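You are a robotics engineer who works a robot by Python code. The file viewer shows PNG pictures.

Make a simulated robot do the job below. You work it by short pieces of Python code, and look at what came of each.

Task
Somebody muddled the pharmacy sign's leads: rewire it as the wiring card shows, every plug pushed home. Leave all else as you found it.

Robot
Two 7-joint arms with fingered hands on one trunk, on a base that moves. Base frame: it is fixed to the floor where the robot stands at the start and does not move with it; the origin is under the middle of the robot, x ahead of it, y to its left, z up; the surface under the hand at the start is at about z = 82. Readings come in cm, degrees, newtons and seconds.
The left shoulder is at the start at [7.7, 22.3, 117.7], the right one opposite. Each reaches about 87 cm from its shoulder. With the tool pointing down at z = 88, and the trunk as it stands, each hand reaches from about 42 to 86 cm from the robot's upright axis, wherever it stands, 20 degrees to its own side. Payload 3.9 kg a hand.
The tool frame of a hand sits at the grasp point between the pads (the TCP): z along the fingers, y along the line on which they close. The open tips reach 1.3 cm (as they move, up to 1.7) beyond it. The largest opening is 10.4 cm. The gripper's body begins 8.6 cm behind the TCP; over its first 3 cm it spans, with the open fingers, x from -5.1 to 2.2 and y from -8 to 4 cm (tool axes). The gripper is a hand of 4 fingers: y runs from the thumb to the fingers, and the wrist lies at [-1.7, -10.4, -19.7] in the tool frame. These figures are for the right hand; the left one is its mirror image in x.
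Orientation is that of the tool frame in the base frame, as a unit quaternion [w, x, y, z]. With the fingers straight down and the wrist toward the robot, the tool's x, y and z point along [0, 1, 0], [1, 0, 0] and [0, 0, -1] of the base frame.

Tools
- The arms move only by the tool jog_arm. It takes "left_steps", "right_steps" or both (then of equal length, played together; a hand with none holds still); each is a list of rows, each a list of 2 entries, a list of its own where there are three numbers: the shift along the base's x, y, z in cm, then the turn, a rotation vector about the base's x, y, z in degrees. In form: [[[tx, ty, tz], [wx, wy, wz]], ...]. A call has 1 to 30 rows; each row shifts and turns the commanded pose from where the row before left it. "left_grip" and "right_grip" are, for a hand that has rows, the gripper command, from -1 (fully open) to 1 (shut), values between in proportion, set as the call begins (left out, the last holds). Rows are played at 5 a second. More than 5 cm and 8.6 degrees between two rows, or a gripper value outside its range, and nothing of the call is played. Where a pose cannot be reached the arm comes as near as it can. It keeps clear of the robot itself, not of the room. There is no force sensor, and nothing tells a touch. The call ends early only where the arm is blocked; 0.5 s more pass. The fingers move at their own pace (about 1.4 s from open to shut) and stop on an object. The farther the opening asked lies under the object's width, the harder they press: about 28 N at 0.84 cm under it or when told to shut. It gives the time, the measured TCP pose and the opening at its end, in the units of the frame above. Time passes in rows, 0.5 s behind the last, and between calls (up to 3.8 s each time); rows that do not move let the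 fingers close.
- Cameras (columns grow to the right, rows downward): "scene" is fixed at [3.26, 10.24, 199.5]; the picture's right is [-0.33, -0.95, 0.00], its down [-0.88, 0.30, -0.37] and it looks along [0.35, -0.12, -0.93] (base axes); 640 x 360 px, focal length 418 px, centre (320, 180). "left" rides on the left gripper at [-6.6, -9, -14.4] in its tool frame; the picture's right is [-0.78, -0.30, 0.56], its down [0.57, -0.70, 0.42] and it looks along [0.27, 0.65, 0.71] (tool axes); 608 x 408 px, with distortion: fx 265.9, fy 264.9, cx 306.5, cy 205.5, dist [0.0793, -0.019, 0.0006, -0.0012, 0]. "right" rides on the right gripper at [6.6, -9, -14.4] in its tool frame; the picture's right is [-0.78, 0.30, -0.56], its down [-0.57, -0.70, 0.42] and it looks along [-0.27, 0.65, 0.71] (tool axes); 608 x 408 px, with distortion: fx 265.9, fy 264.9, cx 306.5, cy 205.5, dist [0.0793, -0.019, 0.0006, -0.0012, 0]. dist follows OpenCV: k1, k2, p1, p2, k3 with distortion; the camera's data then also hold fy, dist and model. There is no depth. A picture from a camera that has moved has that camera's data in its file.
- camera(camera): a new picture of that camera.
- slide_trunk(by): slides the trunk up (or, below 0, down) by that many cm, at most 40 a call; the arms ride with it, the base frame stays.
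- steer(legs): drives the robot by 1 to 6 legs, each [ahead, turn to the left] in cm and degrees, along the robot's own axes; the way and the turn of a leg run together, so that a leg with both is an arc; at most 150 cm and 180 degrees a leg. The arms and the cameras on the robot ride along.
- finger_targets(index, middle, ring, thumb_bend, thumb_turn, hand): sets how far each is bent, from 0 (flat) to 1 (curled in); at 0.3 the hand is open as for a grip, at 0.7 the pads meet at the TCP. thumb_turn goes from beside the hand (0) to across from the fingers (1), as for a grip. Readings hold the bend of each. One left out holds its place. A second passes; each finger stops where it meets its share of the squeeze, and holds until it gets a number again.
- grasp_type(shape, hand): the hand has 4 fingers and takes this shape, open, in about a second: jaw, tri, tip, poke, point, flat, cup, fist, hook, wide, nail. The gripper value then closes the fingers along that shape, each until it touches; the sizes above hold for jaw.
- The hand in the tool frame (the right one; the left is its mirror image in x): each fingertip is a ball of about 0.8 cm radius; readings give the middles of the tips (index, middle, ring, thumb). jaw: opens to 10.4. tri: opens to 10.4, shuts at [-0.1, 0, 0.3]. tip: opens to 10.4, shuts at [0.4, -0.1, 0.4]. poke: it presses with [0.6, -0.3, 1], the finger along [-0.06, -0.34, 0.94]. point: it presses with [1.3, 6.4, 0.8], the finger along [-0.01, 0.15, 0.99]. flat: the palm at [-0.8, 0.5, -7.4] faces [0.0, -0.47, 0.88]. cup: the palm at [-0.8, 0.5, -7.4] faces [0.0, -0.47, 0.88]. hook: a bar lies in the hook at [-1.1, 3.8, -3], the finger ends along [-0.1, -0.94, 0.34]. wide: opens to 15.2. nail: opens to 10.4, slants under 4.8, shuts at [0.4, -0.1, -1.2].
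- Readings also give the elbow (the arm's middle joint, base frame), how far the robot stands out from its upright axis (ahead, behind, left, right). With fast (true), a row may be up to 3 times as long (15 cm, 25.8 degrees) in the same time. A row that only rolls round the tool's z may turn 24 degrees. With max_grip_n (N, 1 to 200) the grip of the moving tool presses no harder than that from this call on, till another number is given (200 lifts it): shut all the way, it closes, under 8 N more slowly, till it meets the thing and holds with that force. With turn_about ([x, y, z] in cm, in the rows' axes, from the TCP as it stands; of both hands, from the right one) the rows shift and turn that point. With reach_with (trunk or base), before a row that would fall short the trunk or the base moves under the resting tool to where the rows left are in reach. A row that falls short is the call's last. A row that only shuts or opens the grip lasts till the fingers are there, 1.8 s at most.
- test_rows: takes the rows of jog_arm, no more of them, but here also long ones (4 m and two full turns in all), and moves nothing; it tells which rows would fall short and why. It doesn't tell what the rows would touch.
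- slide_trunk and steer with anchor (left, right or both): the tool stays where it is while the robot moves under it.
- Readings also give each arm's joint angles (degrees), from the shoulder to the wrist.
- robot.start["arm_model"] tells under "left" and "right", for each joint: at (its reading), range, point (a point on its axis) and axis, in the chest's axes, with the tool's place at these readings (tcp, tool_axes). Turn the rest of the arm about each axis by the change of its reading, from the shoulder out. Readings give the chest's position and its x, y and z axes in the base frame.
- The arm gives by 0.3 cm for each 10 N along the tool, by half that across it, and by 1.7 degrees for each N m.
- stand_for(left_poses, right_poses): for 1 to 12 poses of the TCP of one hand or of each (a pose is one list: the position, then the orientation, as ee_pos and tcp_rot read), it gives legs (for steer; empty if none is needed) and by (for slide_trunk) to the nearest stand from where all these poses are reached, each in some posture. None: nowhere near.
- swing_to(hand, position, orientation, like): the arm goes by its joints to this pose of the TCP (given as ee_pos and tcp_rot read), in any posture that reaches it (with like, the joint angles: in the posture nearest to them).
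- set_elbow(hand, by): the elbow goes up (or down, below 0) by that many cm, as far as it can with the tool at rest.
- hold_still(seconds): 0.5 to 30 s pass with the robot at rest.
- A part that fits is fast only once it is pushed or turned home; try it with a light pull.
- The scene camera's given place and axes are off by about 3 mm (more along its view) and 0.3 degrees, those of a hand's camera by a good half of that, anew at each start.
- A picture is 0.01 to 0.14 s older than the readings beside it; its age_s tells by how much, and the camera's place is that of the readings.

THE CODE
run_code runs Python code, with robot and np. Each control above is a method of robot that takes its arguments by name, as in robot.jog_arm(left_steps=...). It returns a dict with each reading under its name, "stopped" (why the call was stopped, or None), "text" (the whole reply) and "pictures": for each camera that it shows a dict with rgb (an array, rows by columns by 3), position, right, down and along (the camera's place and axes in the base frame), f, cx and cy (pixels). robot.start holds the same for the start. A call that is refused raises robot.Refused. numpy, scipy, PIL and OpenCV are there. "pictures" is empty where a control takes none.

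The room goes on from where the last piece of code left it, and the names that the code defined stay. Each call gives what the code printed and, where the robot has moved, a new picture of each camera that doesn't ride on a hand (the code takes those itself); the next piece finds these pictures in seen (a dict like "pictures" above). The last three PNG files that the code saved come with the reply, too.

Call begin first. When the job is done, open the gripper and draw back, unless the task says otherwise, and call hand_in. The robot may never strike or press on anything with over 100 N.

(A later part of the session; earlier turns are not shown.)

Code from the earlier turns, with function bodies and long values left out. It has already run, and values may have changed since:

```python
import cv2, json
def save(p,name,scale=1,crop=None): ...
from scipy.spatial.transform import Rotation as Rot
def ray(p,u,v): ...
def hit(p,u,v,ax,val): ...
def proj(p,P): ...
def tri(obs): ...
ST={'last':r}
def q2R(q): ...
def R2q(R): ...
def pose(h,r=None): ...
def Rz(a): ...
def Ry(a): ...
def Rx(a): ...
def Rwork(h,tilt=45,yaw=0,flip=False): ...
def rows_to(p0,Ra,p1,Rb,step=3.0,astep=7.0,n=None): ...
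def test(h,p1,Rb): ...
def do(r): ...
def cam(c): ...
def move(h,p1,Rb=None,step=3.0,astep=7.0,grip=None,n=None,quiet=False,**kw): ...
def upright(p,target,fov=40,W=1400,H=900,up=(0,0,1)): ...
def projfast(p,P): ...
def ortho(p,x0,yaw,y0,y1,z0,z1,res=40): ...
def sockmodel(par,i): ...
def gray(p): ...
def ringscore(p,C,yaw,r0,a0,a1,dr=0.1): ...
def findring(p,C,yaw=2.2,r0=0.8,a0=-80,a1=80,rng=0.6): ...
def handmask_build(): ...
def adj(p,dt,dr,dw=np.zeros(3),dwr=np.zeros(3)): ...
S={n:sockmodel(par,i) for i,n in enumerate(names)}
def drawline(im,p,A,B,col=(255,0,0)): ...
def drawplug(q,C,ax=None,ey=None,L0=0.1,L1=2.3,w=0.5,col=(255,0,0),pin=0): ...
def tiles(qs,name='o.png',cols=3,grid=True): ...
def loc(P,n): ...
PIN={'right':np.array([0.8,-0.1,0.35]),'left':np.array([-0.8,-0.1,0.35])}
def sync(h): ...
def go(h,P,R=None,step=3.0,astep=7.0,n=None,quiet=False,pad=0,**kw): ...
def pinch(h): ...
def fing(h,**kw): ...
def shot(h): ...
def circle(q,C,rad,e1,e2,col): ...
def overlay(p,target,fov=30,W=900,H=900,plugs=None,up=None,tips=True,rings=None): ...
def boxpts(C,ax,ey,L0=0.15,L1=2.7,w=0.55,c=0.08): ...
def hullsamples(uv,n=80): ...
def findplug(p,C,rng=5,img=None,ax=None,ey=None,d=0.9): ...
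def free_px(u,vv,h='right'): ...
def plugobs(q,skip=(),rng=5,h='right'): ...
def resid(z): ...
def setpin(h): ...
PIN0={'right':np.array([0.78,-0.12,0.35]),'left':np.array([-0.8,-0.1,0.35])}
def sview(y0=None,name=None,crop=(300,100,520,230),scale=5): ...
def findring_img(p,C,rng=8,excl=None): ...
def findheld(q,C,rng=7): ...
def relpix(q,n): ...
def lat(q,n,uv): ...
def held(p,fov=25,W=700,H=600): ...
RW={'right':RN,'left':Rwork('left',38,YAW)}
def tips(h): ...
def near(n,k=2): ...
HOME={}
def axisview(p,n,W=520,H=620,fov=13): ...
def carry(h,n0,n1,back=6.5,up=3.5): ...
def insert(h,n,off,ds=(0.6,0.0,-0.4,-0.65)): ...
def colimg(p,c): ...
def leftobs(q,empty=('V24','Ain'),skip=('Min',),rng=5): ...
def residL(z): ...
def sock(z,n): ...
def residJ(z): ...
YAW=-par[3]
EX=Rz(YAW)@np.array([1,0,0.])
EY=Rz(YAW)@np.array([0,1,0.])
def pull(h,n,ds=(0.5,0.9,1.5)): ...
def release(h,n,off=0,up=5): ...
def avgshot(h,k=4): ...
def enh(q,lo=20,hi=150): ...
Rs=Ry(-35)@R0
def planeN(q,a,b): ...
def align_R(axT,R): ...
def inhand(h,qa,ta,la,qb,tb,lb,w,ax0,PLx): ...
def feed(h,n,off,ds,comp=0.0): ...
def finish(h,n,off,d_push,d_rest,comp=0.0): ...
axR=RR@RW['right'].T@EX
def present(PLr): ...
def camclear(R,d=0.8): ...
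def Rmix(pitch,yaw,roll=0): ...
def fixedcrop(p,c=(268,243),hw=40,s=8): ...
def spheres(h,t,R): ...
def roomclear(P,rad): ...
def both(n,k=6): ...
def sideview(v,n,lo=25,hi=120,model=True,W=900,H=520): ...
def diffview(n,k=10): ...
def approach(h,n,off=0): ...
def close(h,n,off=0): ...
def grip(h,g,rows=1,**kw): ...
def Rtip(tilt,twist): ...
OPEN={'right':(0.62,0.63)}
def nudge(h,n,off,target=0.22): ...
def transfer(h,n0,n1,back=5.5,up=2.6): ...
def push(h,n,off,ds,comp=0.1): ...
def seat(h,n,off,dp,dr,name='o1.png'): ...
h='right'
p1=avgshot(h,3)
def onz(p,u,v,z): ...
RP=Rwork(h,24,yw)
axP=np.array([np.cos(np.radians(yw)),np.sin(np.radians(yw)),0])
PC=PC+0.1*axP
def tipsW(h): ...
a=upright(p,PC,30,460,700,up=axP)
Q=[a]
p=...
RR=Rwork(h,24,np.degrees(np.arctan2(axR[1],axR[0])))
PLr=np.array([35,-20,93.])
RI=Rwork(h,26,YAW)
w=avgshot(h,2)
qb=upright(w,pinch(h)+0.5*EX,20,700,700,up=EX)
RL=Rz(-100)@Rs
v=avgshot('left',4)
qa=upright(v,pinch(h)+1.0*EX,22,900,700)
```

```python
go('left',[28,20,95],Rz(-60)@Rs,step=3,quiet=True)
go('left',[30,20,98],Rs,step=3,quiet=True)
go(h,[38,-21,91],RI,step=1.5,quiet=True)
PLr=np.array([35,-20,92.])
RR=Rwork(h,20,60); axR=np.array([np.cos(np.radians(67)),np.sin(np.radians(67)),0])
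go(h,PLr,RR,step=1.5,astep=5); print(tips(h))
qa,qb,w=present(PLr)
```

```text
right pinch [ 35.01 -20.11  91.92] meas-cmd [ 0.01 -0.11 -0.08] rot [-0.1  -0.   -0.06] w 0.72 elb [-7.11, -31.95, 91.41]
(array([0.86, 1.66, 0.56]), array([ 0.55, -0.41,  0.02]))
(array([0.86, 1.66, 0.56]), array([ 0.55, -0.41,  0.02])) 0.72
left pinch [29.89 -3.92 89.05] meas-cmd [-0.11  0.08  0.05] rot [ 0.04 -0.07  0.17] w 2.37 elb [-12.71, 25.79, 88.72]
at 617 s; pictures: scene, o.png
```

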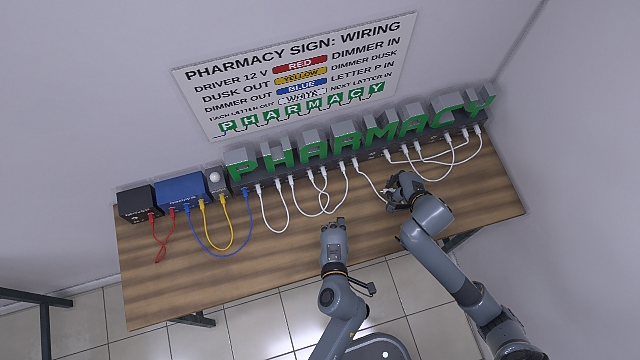

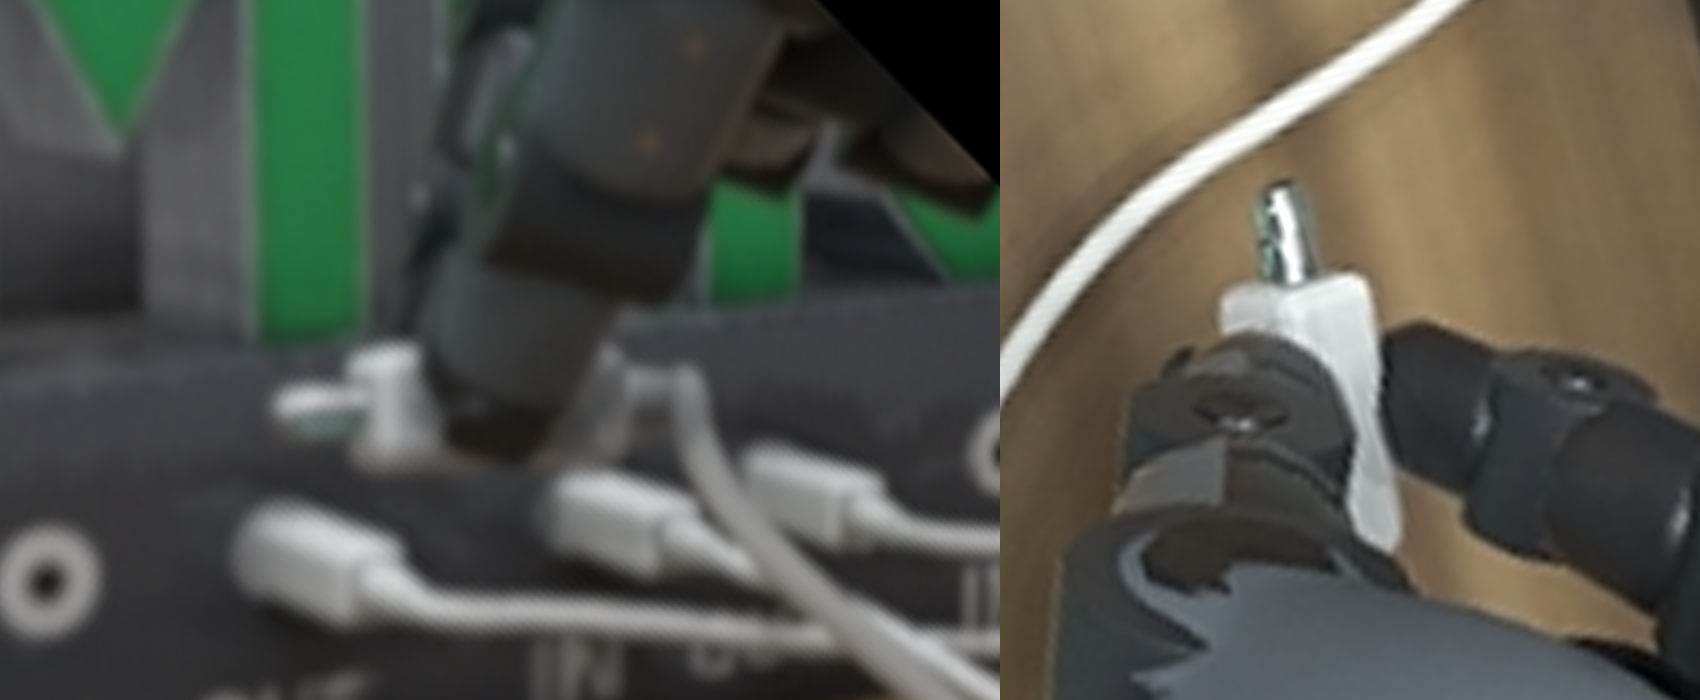

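```python
axT,TT=inhand(h,qa,(272,411),((272,411),(660,388)),qb,(275,182),((275,182),(327,532)),w,axR,PLr)
print(axT,TT)
for tl in (20,24,28):
    RI=align_R(axT,Rwork(h,tl,YAW)); print(tl,np.round(RI,2), 'tilt',np.degrees(np.arcsin(RI[:,2]@EX)), 'cam ahead of tip',(RI@(np.array([6.6,-9,-14.4])-TT))@EX,(RI@(np.array([6.6,-9,-14.4])-TT))[2]+86.6)
```

```text
tip [ 35.32 -17.86  91.54] [0.02, 0.02] rel pinch 2.0954702025945786 0.5406390771853135 -0.45824746091321344
yaw 9.813405310510896 pitch 0.3763539942439115
pinch to tip along 2.201431566136341 across [-0.22  0.06 -0.38]
[ 0.9  -0.29  0.32] [ 2.59 -0.22  1.31]
20 [[ 0.89 -0.34  0.31]
 [-0.32 -0.94 -0.11]
 [ 0.33  0.   -0.94]] tilt 18.637824928069737 cam ahead of tip 1.146981013623103 102.73711940995422
24 [[ 0.89 -0.34  0.31]
 [-0.31 -0.94 -0.12]
 [ 0.34  0.01 -0.94]] tilt 18.637824928069737 cam ahead of tip 1.1469810136231038 102.64462344290226
28 [[ 0.89 -0.34  0.31]
 [-0.31 -0.94 -0.13]
 [ 0.34  0.02 -0.94]] tilt 18.637824928069737 cam ahead of tip 1.1469810136231038 102.55015092201796
at 617 s; pictures: none, as the robot has not moved
```

```python
for uv in [(107.5,112.5),(66,146),(141,80),(31,178)]:
    X=onz(p1,*uv,89.8); print(X,(X-S['Min'])@EX)
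for uv in [(169,67),(0,234)]:
    X=onz(p1,*uv,89.8); print('edge',X,(X-S['Min'])@EX)
CAMT=np.array([6.6,-9,-14.4])
def rollR(R,deg): return Rot.from_rotvec(EX*np.radians(deg)).as_matrix()@R
def pitchR(R,deg): return Rot.from_rotvec(-EY*np.radians(deg)).as_matrix()@R
RI0=align_R(axT,Rwork(h,24,YAW))
for ro in (0,10,15):
  for pi_ in (0,4):
    R=pitchR(rollR(RI0,ro),pi_); c=S['Min']+1.2*EX+R@(CAMT-TT); dip=S['Min']+1.2*EX+R@(np.array([0.9,2.9,-1.0])-TT)
    print(ro,pi_,'cam into %.1f y %.1f z %.1f'%((c-S['Min'])@EX,c[1],c[2]),'dip',(dip-S['Mout'])@EX,(dip-S['Mout'])@EY,dip[2]-86.62,'axis',R@axT)
```

```text
[ 48.64 -46.43  89.8 ] 1.1928029392803046
[ 49.22 -40.98  89.8 ] 1.5030999496071467
[ 48.38 -53.38  89.8 ] 1.2832465031212281
[ 49.36 -37.08  89.8 ] 1.4475385400168475
edge [ 46.82 -57.59  89.8 ] -0.06341415084312763
edge [ 48.09 -32.27  89.8 ] -0.060201013066525644
0 0 cam into 2.3 y -12.7 z 102.7 dip -1.9655395740269506 1.7156147168254159 1.6449768354409144 axis [ 1.   -0.05 -0.  ]
0 4 cam into 1.2 y -12.6 z 102.7 dip -2.072282569939959 1.7156147168254174 1.4201631323225712 axis [ 1.   -0.05  0.07]
10 0 cam into 2.3 y -15.6 z 104.0 dip -1.9655395740269483 1.4653820015803019 1.2236166882941433 axis [ 1.   -0.05  0.  ]
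10 4 cam into 1.1 y -15.5 z 104.0 dip -2.0428899718986933 1.4653820015803023 0.9998293973167733 axis [ 1.   -0.05  0.07]
15 0 cam into 2.3 y -17.1 z 104.5 dip -1.9655395740269532 1.3687433209111648 0.9981934972828839 axis [ 1.   -0.05 -0.  ]
15 4 cam into 1.1 y -17.1 z 104.5 dip -2.027165244993599 1.3687433209111668 0.7749553258690867 axis [ 1.   -0.05  0.07]
at 617 s; pictures: none, as the robot has not moved
```

```python
go('left',[30,25,98],Rs,step=3,quiet=True)
RI=pitchR(rollR(RI0,8),5)
n='Min'
go(h,[38,-21.5,90],RI,step=1.5,astep=5)
PINP=PIN[h].copy(); PIN[h]=TT.copy()
go(h,S[n]-3*EX+[0,0,0.2],RI,step=1.0)
go(h,S[n]-0.8*EX,RI,step=0.5); print(tips(h))
p=avgshot(h,3)
def tipview(p,TTx,ax,W=500,H=620,fov=13):
    t,Rm=p['tool']; T=t+Rm@TTx; A=Rm@ax
    q=upright(p,T-0.7*A,fov,W,H,up=A)
    for s in np.arange(0,1.2,0.3): cv2.circle(q['rgb'],tuple(np.int32(projfast(q,T-s*A))),2,(255,0,0),-1)
    return q
tiles([tipview(w,TT,axT),tipview(p,TT,axT),axisview(p,n,500,620)],cols=3)
save(sview(crop=(300,90,530,230),scale=5),'o1.png')
```

```text
right pinch [ 37.86 -21.53  90.05] meas-cmd [-0.14 -0.03  0.05] rot [0.14 0.5  0.21] w 0.72 elb [1.38, -17.04, 93.64]
right pinch [ 45.71 -21.38  86.67] meas-cmd [ 0.02  0.03 -0.15] rot [-0.02  0.4   0.29] w 0.72 elb [4.81, -18.68, 96.26]
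right pinch [ 47.97 -21.54  86.47] meas-cmd [ 0.08 -0.02 -0.15] rot [0.01 0.39 0.16] w 0.72 elb [6.47, -18.37, 97.83]
(array([0.86, 1.66, 0.56]), array([ 0.55, -0.41,  0.02]))
axisview Min score 29 px per mm 11.8 side [ 0.05  0.93 -0.37] ring shift [-2.6  1.6]
at 627 s; pictures: scene, o.png, o1.png
```

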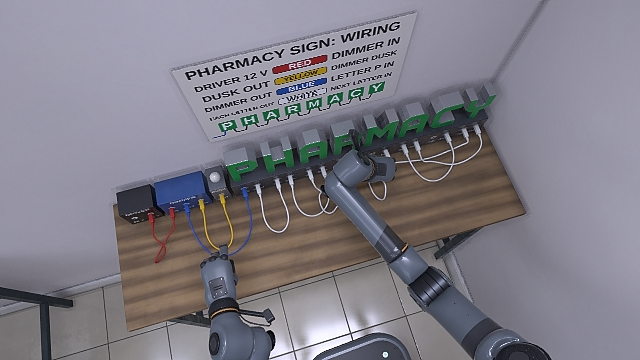

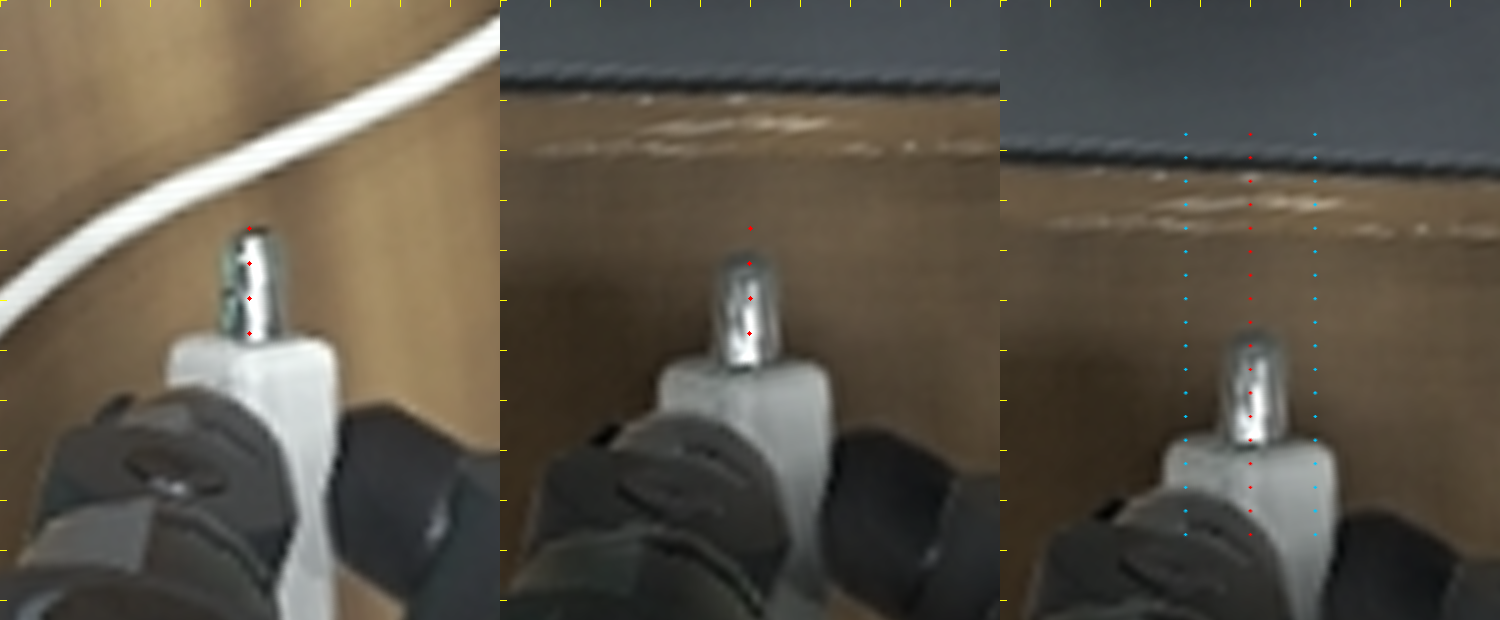

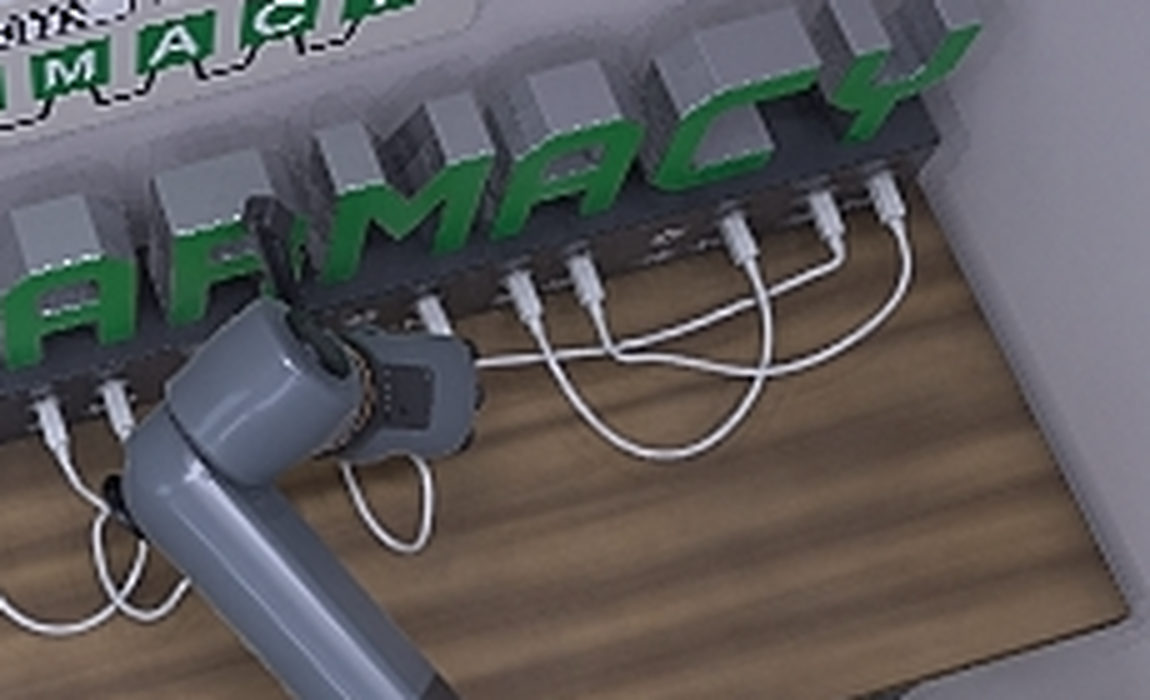

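```python
OFF=np.array([0,0,0.12])
Q=feed(h,n,OFF,(-0.2,0.15,0.45,0.7))
tiles(Q,cols=4)
```

```text
right pinch [ 48.54 -21.58  86.56] meas-cmd [ 0.06 -0.03 -0.18] rot [-0.02  0.4   0.29] w 0.72 elb [7.18, -18.53, 97.9]
-0.2 (array([0.86, 1.66, 0.56]), array([ 0.55, -0.41,  0.02]))
axisview Min score 17 px per mm 11.2 side [ 0.05  0.93 -0.36] ring shift [-4.1  3.2]
right pinch [ 48.87 -21.53  86.65] meas-cmd [ 0.04  0.04 -0.09] rot [-0.02  0.4   0.29] w 0.72 elb [7.16, -18.55, 97.95]
0.15 (array([0.86, 1.66, 0.56]), array([ 0.55, -0.41,  0.02]))
axisview Min score 16 px per mm 11.0 side [ 0.05  0.94 -0.35] ring shift [8.6 7.9]
right pinch [ 49.   -21.62  86.52] meas-cmd [-0.13 -0.04 -0.22] rot [0.01 0.39 0.16] w 0.68 elb [7.22, -18.19, 98.58]
0.45 (array([0.86, 1.66, 0.56]), array([ 0.5 , -0.39, -0.03]))
axisview Min score 16 px per mm 11.0 side [ 0.05  0.94 -0.35] ring shift [7.6 6. ]
right pinch [ 49.23 -21.65  86.66] meas-cmd [-0.15 -0.06 -0.08] rot [0.02 0.52 0.19] w 0.68 elb [7.75, -18.5, 98.71]
0.7 (array([0.86, 1.66, 0.56]), array([ 0.46, -0.32, -0.04]))
axisview Min score 19 px per mm 11.1 side [ 0.05  0.94 -0.34] ring shift [5.3 8.2]
at 631 s; pictures: scene, o.png
```

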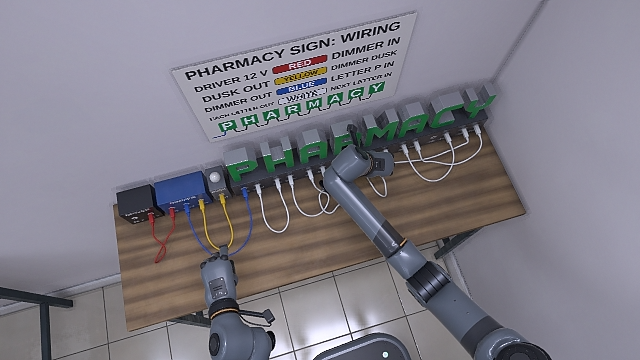

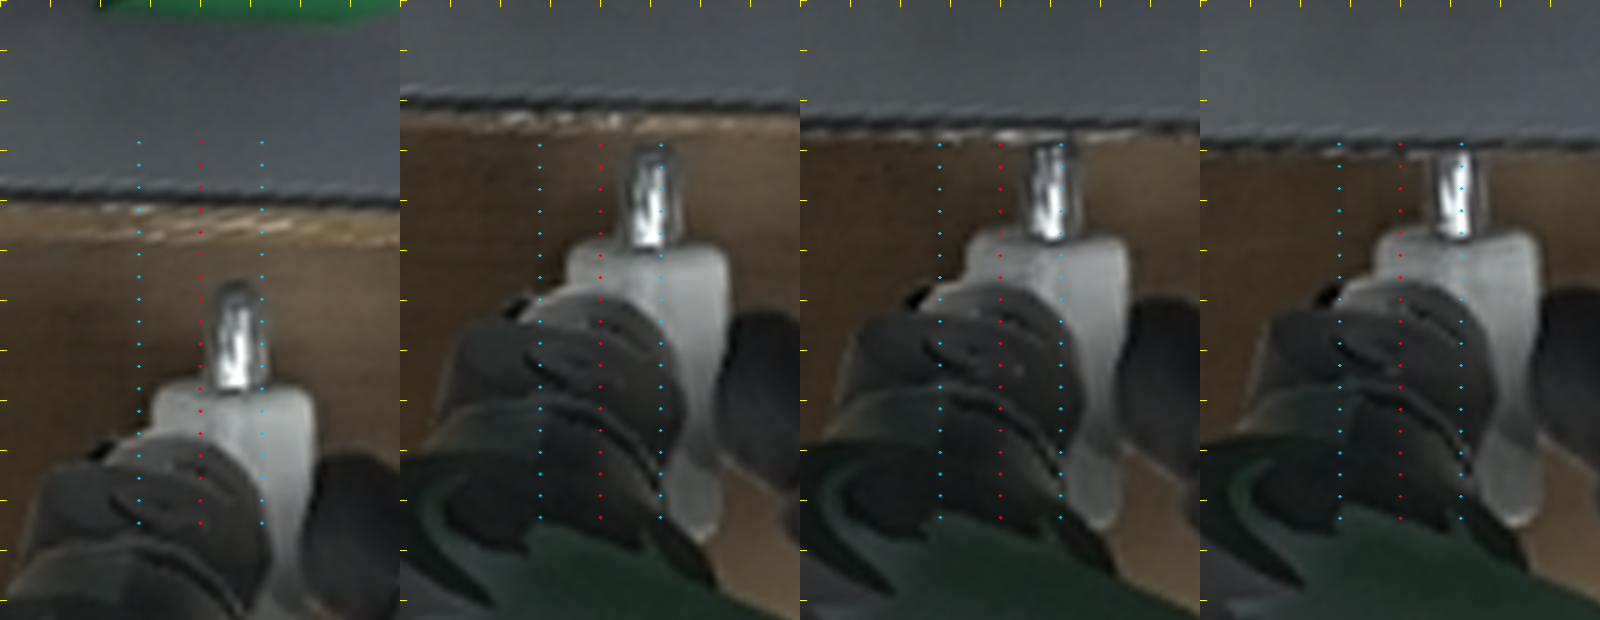

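```python
def faceview(p,n,W=400,H=620,fov=11,back=0.9):
    return upright(p,S[n]-back*EX,fov,W,H,up=EX)
Q=[faceview(avgshot(h,2),n)]
for d in (0.9,1.1):
    go(h,S[n]+d*EX+OFF,step=0.1); print(d,tips(h))
    Q.append(faceview(avgshot(h,2),n))
    if ST['last'][h+'_width']<0.6: break
tiles(Q,cols=3)
```

```text
right pinch [ 49.3  -21.6   86.65] meas-cmd [-0.29  0.01 -0.1 ] rot [-0.1   0.3   0.02] w 0.68 elb [7.7, -18.39, 99.23]
0.9 (array([0.88, 1.7 , 0.59]), array([ 0.46, -0.32, -0.04]))
right pinch [ 49.4  -21.45  86.75] meas-cmd [-0.38  0.16  0.01] rot [-0.1   0.41  0.14] w 0.67 elb [8.12, -18.59, 99.13]
1.1 (array([0.88, 1.7 , 0.59]), array([ 0.4 , -0.31, -0.06]))
at 632 s; pictures: scene, o.png
```

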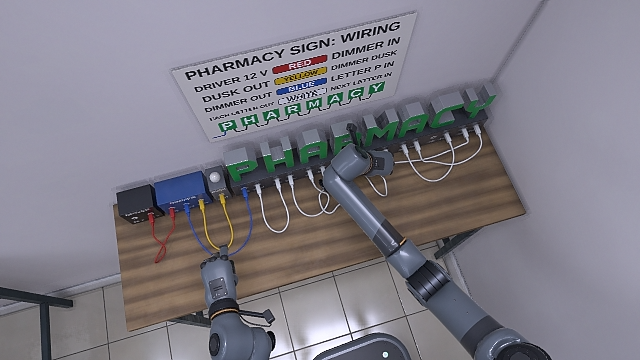

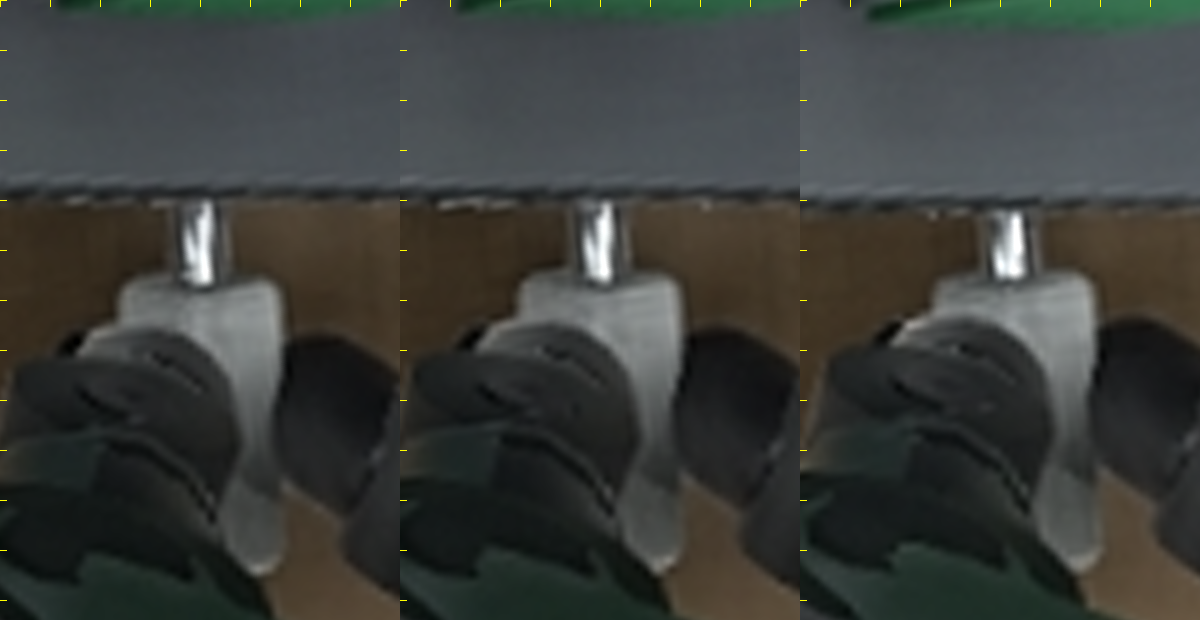

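```python
go(h,S[n]-0.5*EX+OFF,step=0.25); print(tips(h))
p=avgshot(h,3)
print('Min in qa',projfast(qa,S['Min']),'seen (46,580); Cin',projfast(qa,S['Cin']),' px/cm at plug',qa['f']/np.linalg.norm(PLr-qa['position']))
im=qa['rgb'].copy()
for k in ('Min','Mout','Bin','Bout','Cin'):
    cv2.circle(im,tuple(np.int32(projfast(qa,S[k]))),3,(255,0,0),-1)
t,Rm=w['tool']
for tp in w['tips'][[0,3]]:
    X=t+Rm@tp; c=projfast(qa,X); cv2.circle(im,tuple(np.int32(c)),int(0.85*qa['f']/np.linalg.norm(X-qa['position'])),(0,255,255),1)
save(np.hstack([im,tipview(p,TT,axT,500,700)['rgb']]),'o.png')
```

```text
right pinch [ 48.08 -21.58  86.73] meas-cmd [-0.1  -0.04 -0.02] rot [-0.03  0.27  0.27] w 0.68 elb [6.35, -18.83, 97.74]
(array([0.88, 1.7 , 0.59]), array([ 0.46, -0.27, -0.04]))
Min in qa [ 47.02 583.8 ] seen (46,580); Cin [1005.71  455.03]  px/cm at plug 97.8518637458064
at 634 s; pictures: scene, o.png
```

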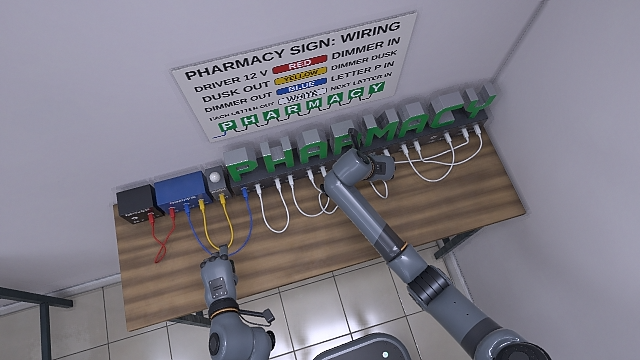

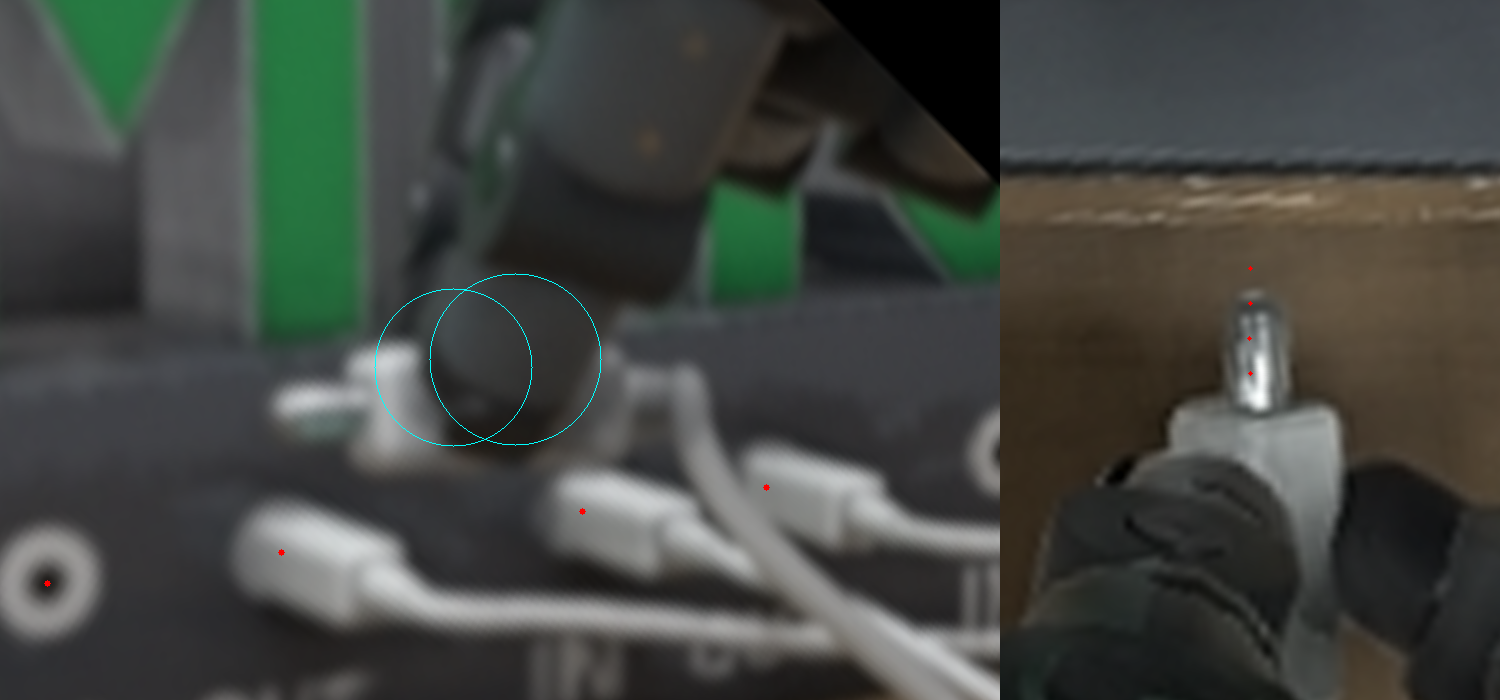

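```python
RAYUP=np.array([0.02,0.36,0.93])
Q=[]
for k in (-0.22,0.22):
    off=OFF+k*RAYUP+0.04*EY
    go(h,S[n]-0.2*EX+off,step=0.2,quiet=True)
    go(h,S[n]+0.3*EX+off,step=0.12); Q.append(faceview(avgshot(h,2),n))
    go(h,S[n]+0.62*EX+off,step=0.1); print(k,tips(h)); Q.append(faceview(avgshot(h,2),n))
    go(h,S[n]-0.2*EX+off,step=0.2,quiet=True)
tiles(Q,cols=4)
```

```text
right pinch [ 48.93 -21.58  86.5 ] meas-cmd [-0.05  0.04 -0.04] rot [-0.04  0.29  0.29] w 0.68 elb [7.51, -18.53, 98.33]
right pinch [ 49.16 -21.55  86.46] meas-cmd [-0.14  0.08 -0.08] rot [-0.04  0.29  0.29] w 0.69 elb [7.66, -18.22, 98.55]
-0.22 (array([0.88, 1.7 , 0.59]), array([ 0.46, -0.27, -0.04]))
right pinch [ 48.93 -21.44  86.87] meas-cmd [-0.06  0.02 -0.08] rot [-0.03  0.27  0.27] w 0.69 elb [7.6, -18.08, 98.87]
right pinch [ 49.13 -21.5   86.82] meas-cmd [-0.18 -0.03 -0.13] rot [0.03 0.39 0.05] w 0.7 elb [7.59, -18.19, 98.72]
0.22 (array([0.88, 1.7 , 0.59]), array([ 0.46, -0.27, -0.04]))
at 644 s; pictures: scene, o.png
```

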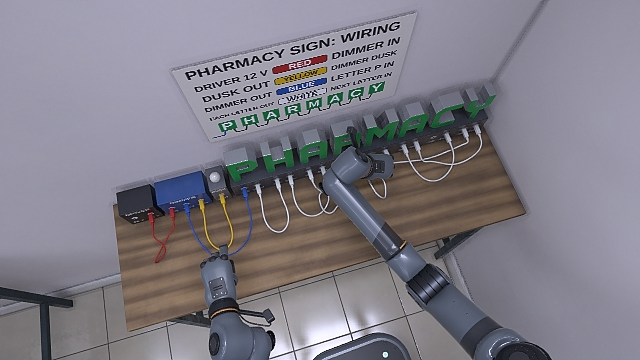

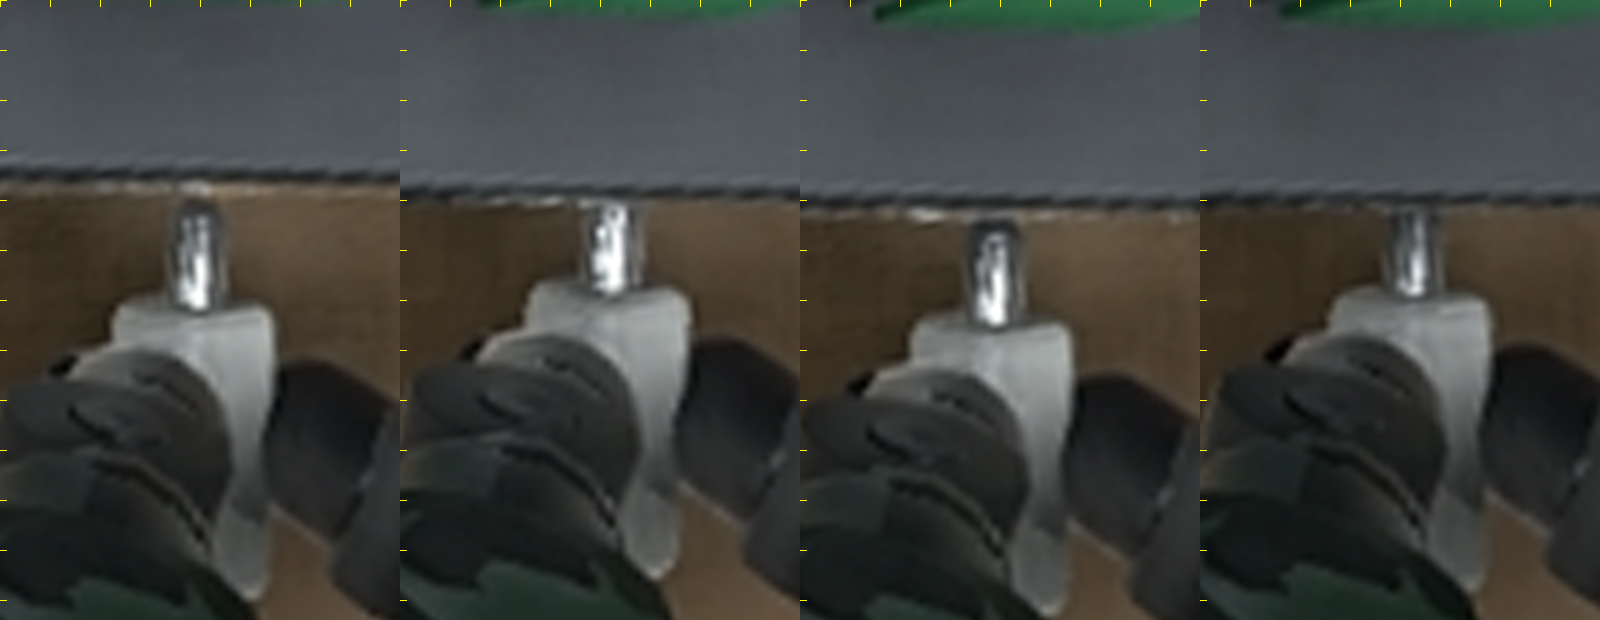

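```python
off=OFF+0.06*EY
go(h,S[n]-0.1*EX+off,step=0.2,quiet=True)
Q=[]
for d in (0.62,1.0,1.3,1.55):
    go(h,S[n]+d*EX+off,step=0.1); print(d,tips(h)); Q.append(faceview(avgshot(h,2),n))
    if ST['last'][h+'_width']<0.6: break
tiles(Q,cols=4)
```

```text
right pinch [ 49.1  -21.56  86.69] meas-cmd [-0.21 -0.03 -0.05] rot [0.02 0.52 0.19] w 0.69 elb [7.45, -18.11, 98.78]
0.62 (array([0.88, 1.7 , 0.59]), array([ 0.46, -0.27, -0.04]))
right pinch [ 49.37 -21.52  86.65] meas-cmd [-0.32  0.03 -0.09] rot [0.02 0.52 0.19] w 0.69 elb [8.0, -18.01, 99.03]
1.0 (array([0.88, 1.7 , 0.59]), array([ 0.46, -0.27, -0.04]))
right pinch [ 49.65 -21.42  86.8 ] meas-cmd [-0.34  0.15  0.06] rot [-0.06  0.54  0.05] w 0.69 elb [8.14, -18.26, 98.98]
1.3 (array([0.88, 1.7 , 0.59]), array([ 0.41, -0.21, -0.01]))
right pinch [ 49.73 -21.51  86.76] meas-cmd [-0.51  0.07  0.02] rot [-0.06  0.54  0.05] w 0.69 elb [8.4, -17.9, 99.65]
1.55 (array([0.76, 1.87, 0.63]), array([ 0.41, -0.21, -0.01]))
at 649 s; pictures: scene, o.png
```

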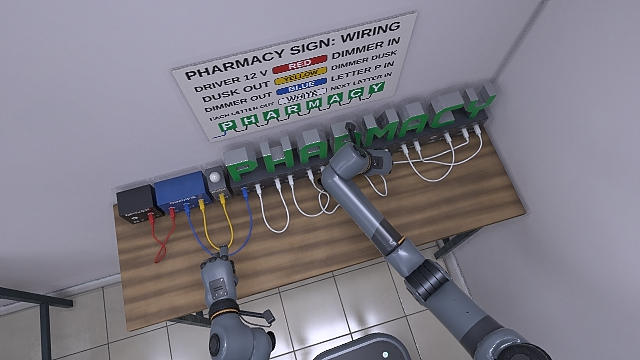

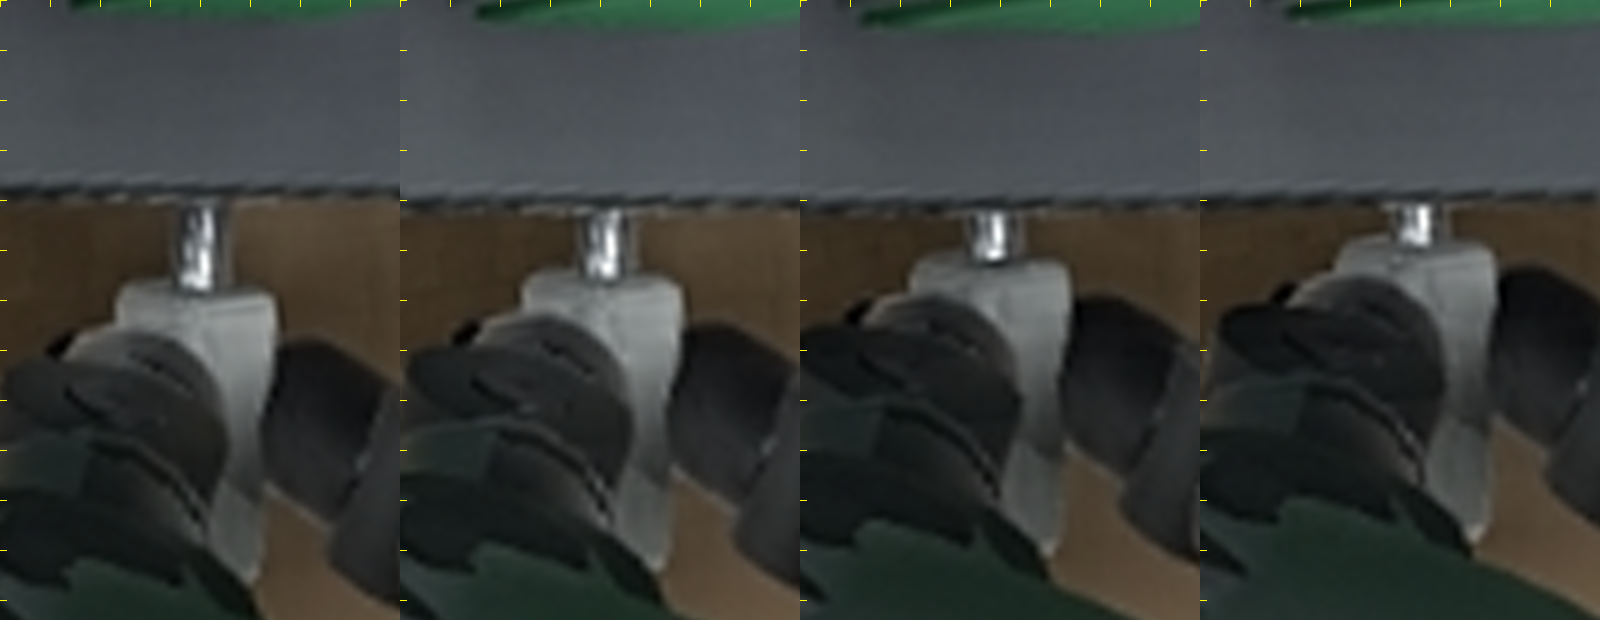

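```python
go(h,S[n]+1.05*EX+off,step=0.12); print(tips(h)); a=faceview(avgshot(h,2),n)
fing(h,index=0.56,thumb_bend=0.66)
b=faceview(avgshot(h,2),n)
PIN[h]=PIN0[h].copy(); P=pinch(h)
go(h,P+[0,0,2.5]-0.6*EX,step=0.6,quiet=True)
go(h,S[n]-6*EX+[0,0,4],RW[h],step=1.5,astep=5)
fing(h,index=OPEN[h][0],thumb_bend=OPEN[h][1],thumb_turn=0.935,middle=1,ring=1)
p=avgshot(h,3); c=upright(p,S[n]-EX,35,800,620,up=EX)
save(np.hstack([a['rgb'],b['rgb'],c['rgb']]),'o.png')
```

```text
right pinch [ 49.6  -21.32  86.76] meas-cmd [-0.14  0.23  0.02] rot [-0.11  0.43  0.16] w 0.68 elb [7.97, -18.05, 99.29]
(array([0.83, 1.78, 0.57]), array([ 0.41, -0.21, -0.01]))
right idx [0.95 2.62 0.55] thb [ 0.39 -1.48  0.26] gap 2.55 bend [0.56, 1.0, 1.0, 0.66, 1.0] w 2.58
right pinch [ 42.61 -21.18  90.68] meas-cmd [-0.09  0.08  0.06] rot [ 0.29  0.29 -0.07] w 2.59 elb [-0.48, -22.6, 91.85]
right idx [0.82 1.83 0.45] thb [ 0.87 -1.86  0.29] gap 2.09 bend [0.62, 1.0, 1.0, 0.63, 0.95] w 2.21
at 656 s; pictures: scene, o.png
```

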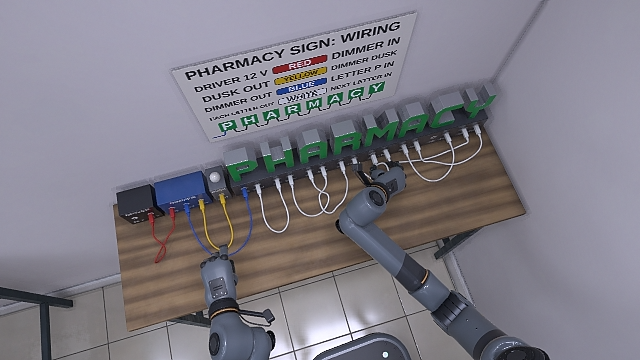

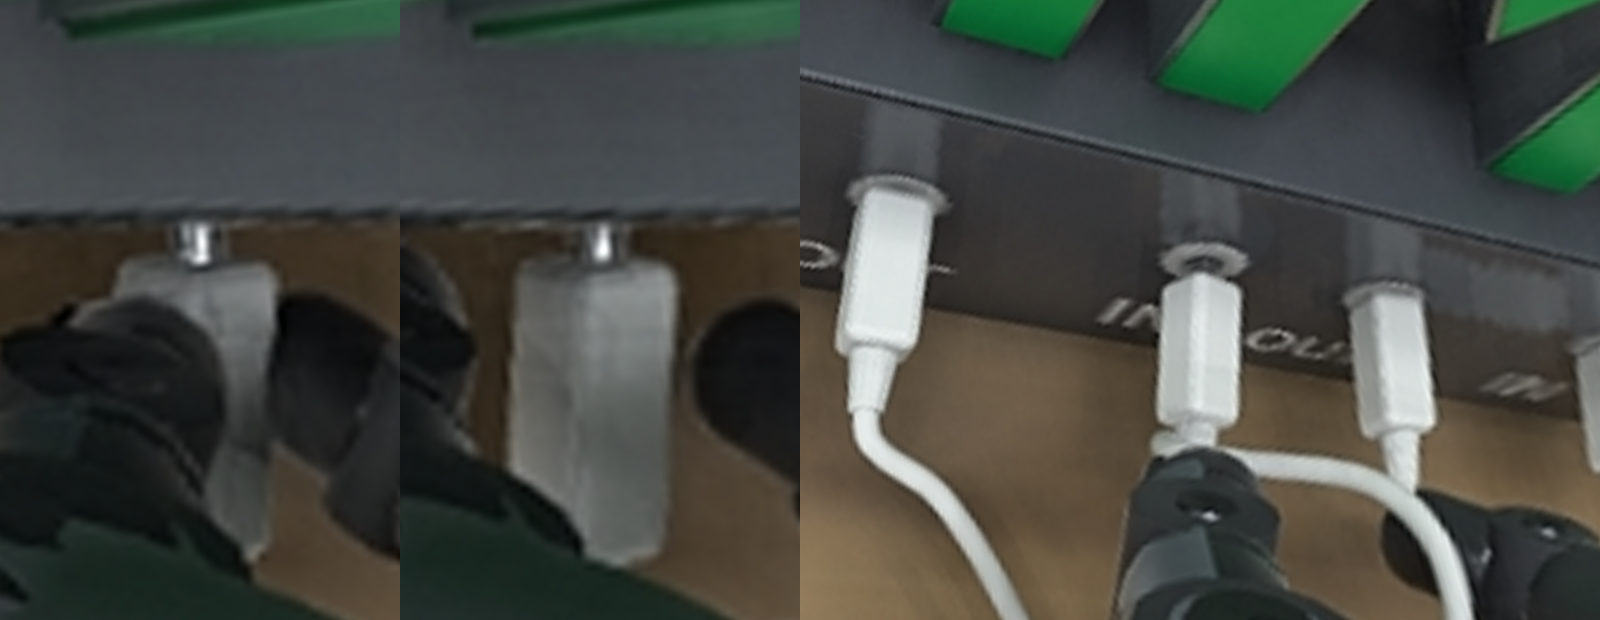

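```python
off=-0.35*EX+np.array([0,0,-0.15])
go(h,S[n]-1.5*EX+[0,0,3]+off,step=1.5,quiet=True)
go(h,S[n]-1.5*EX+off,step=0.6)
a=held(shot(h),20,400,600)
p=close(h,n,off); b=held(p,20,400,600)
print(ST['last'][h+'_width'])
tiles([a,b],cols=2)
```

```text
right pinch [ 46.84 -21.41  86.53] meas-cmd [-0.    0.05  0.06] rot [ 0.18  0.29 -0.11] w 2.27 elb [2.73, -25.57, 94.37]
right idx [0.82 1.47 0.36] thb [ 0.92 -1.5   0.36] gap 1.37 bend [0.64, 1.0, 1.0, 0.67, 0.96] w 1.54
right idx [0.75 1.55 0.54] thb [ 0.81 -0.98  0.32] gap 0.94 bend [0.63, 1.0, 1.0, 0.7, 0.97] w 1.0
right pinch [ 46.8  -21.29  86.46] meas-cmd [-0.04  0.18 -0.01] rot [ 0.04  0.3  -0.04] w 0.9 elb [2.81, -25.26, 94.11]
home -1.8007470819739515 5.3645143817231815e-15 -0.21304086028854385 (array([0.75, 1.55, 0.54]), array([ 0.83, -0.92,  0.25]))
0.9
at 663 s; pictures: scene, o.png
```

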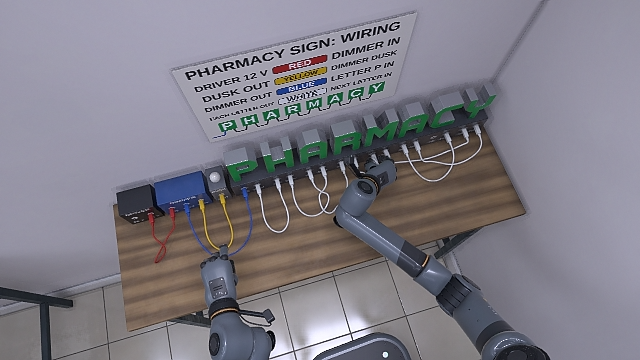

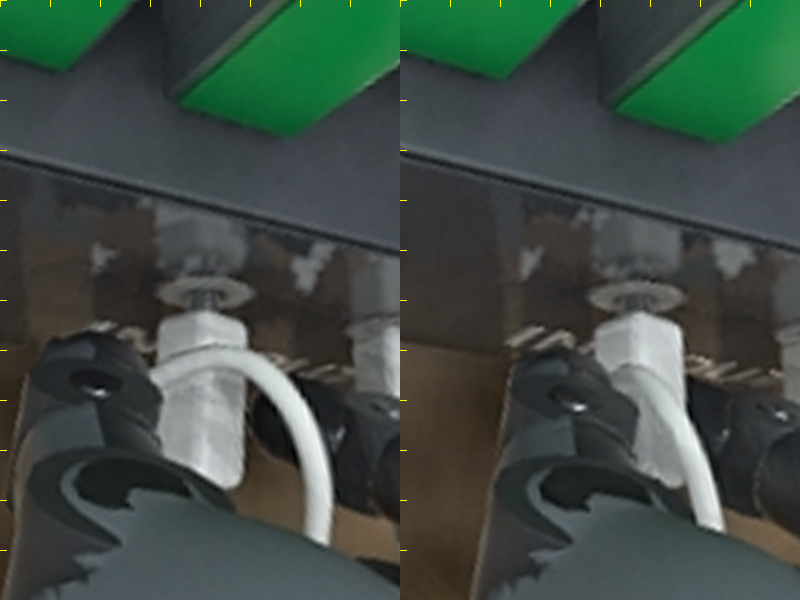

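```python
HOME[h]=HOME[h]+0.38*EX
Q=push(h,n,np.zeros(3),(0.1,-0.2,-0.45,-0.65))
tiles(Q,cols=4)
```

```text
right pinch [ 46.88 -21.37  86.46] meas-cmd [-0.29  0.07  0.05] rot [ 0.18  0.4  -0.11] w 0.9 elb [3.07, -25.2, 94.33]
0.1 (array([0.75, 1.55, 0.54]), array([ 0.83, -0.92,  0.25]))
right pinch [ 47.35 -21.23  86.3 ] meas-cmd [-0.12  0.2  -0.11] rot [ 0.33  0.4  -0.18] w 0.97 elb [3.31, -25.02, 94.56]
-0.2 (array([0.77, 1.56, 0.43]), array([ 0.83, -0.92,  0.25]))
right pinch [ 47.4  -21.25  86.32] meas-cmd [-0.32  0.17 -0.09] rot [ 0.22  0.4  -0.22] w 0.88 elb [3.17, -24.82, 94.53]
-0.45 (array([0.77, 1.56, 0.43]), array([ 0.79, -0.85,  0.27]))
right pinch [ 47.5  -21.27  86.31] meas-cmd [-0.42  0.15 -0.1 ] rot [ 0.26  0.4  -0.33] w 0.89 elb [3.74, -24.99, 94.82]
-0.65 (array([0.77, 1.56, 0.43]), array([ 0.67, -0.77,  0.39]))
at 666 s; pictures: scene, o.png
```

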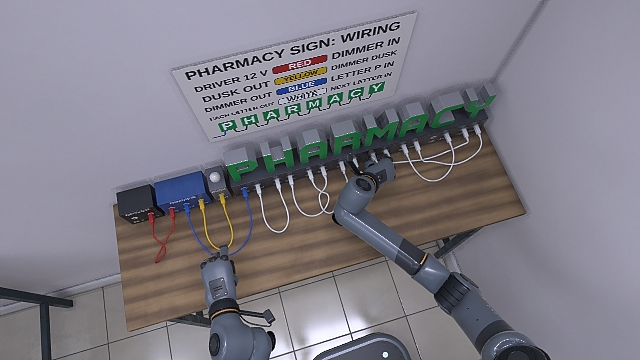

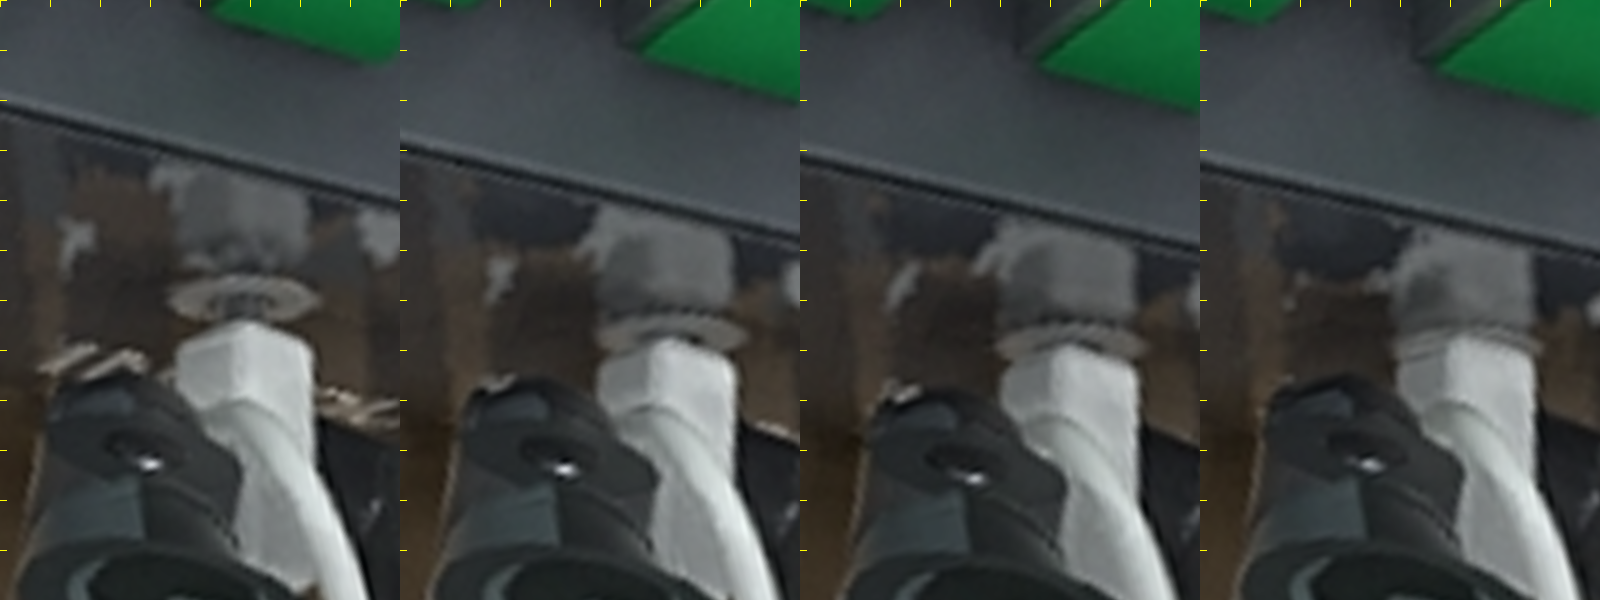

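```python
seat(h,n,np.zeros(3),-0.85,-0.3,'o.png')
go(h,[34,-27,93],RW[h],step=2,quiet=True)
p=avgshot(h,2); save(upright(p,[43,-22,85],70,1300,800),'o1.png')
```

```text
right pinch [ 47.63 -21.21  86.41] meas-cmd [-0.49  0.27  0.  ] rot [ 0.15  0.55 -0.36] w 0.92 elb [3.76, -24.59, 94.9]
right idx [0.9  2.28 0.42] thb [ 0.78 -1.71  0.38] gap 2.39 bend [0.58, 1.0, 1.0, 0.65, 0.96] w 2.44
right idx [0.83 1.82 0.39] thb [ 0.78 -1.88  0.42] gap 2.10 bend [0.62, 1.0, 1.0, 0.63, 0.96] w 2.24
at 675 s; pictures: scene, o.png, o1.png
```

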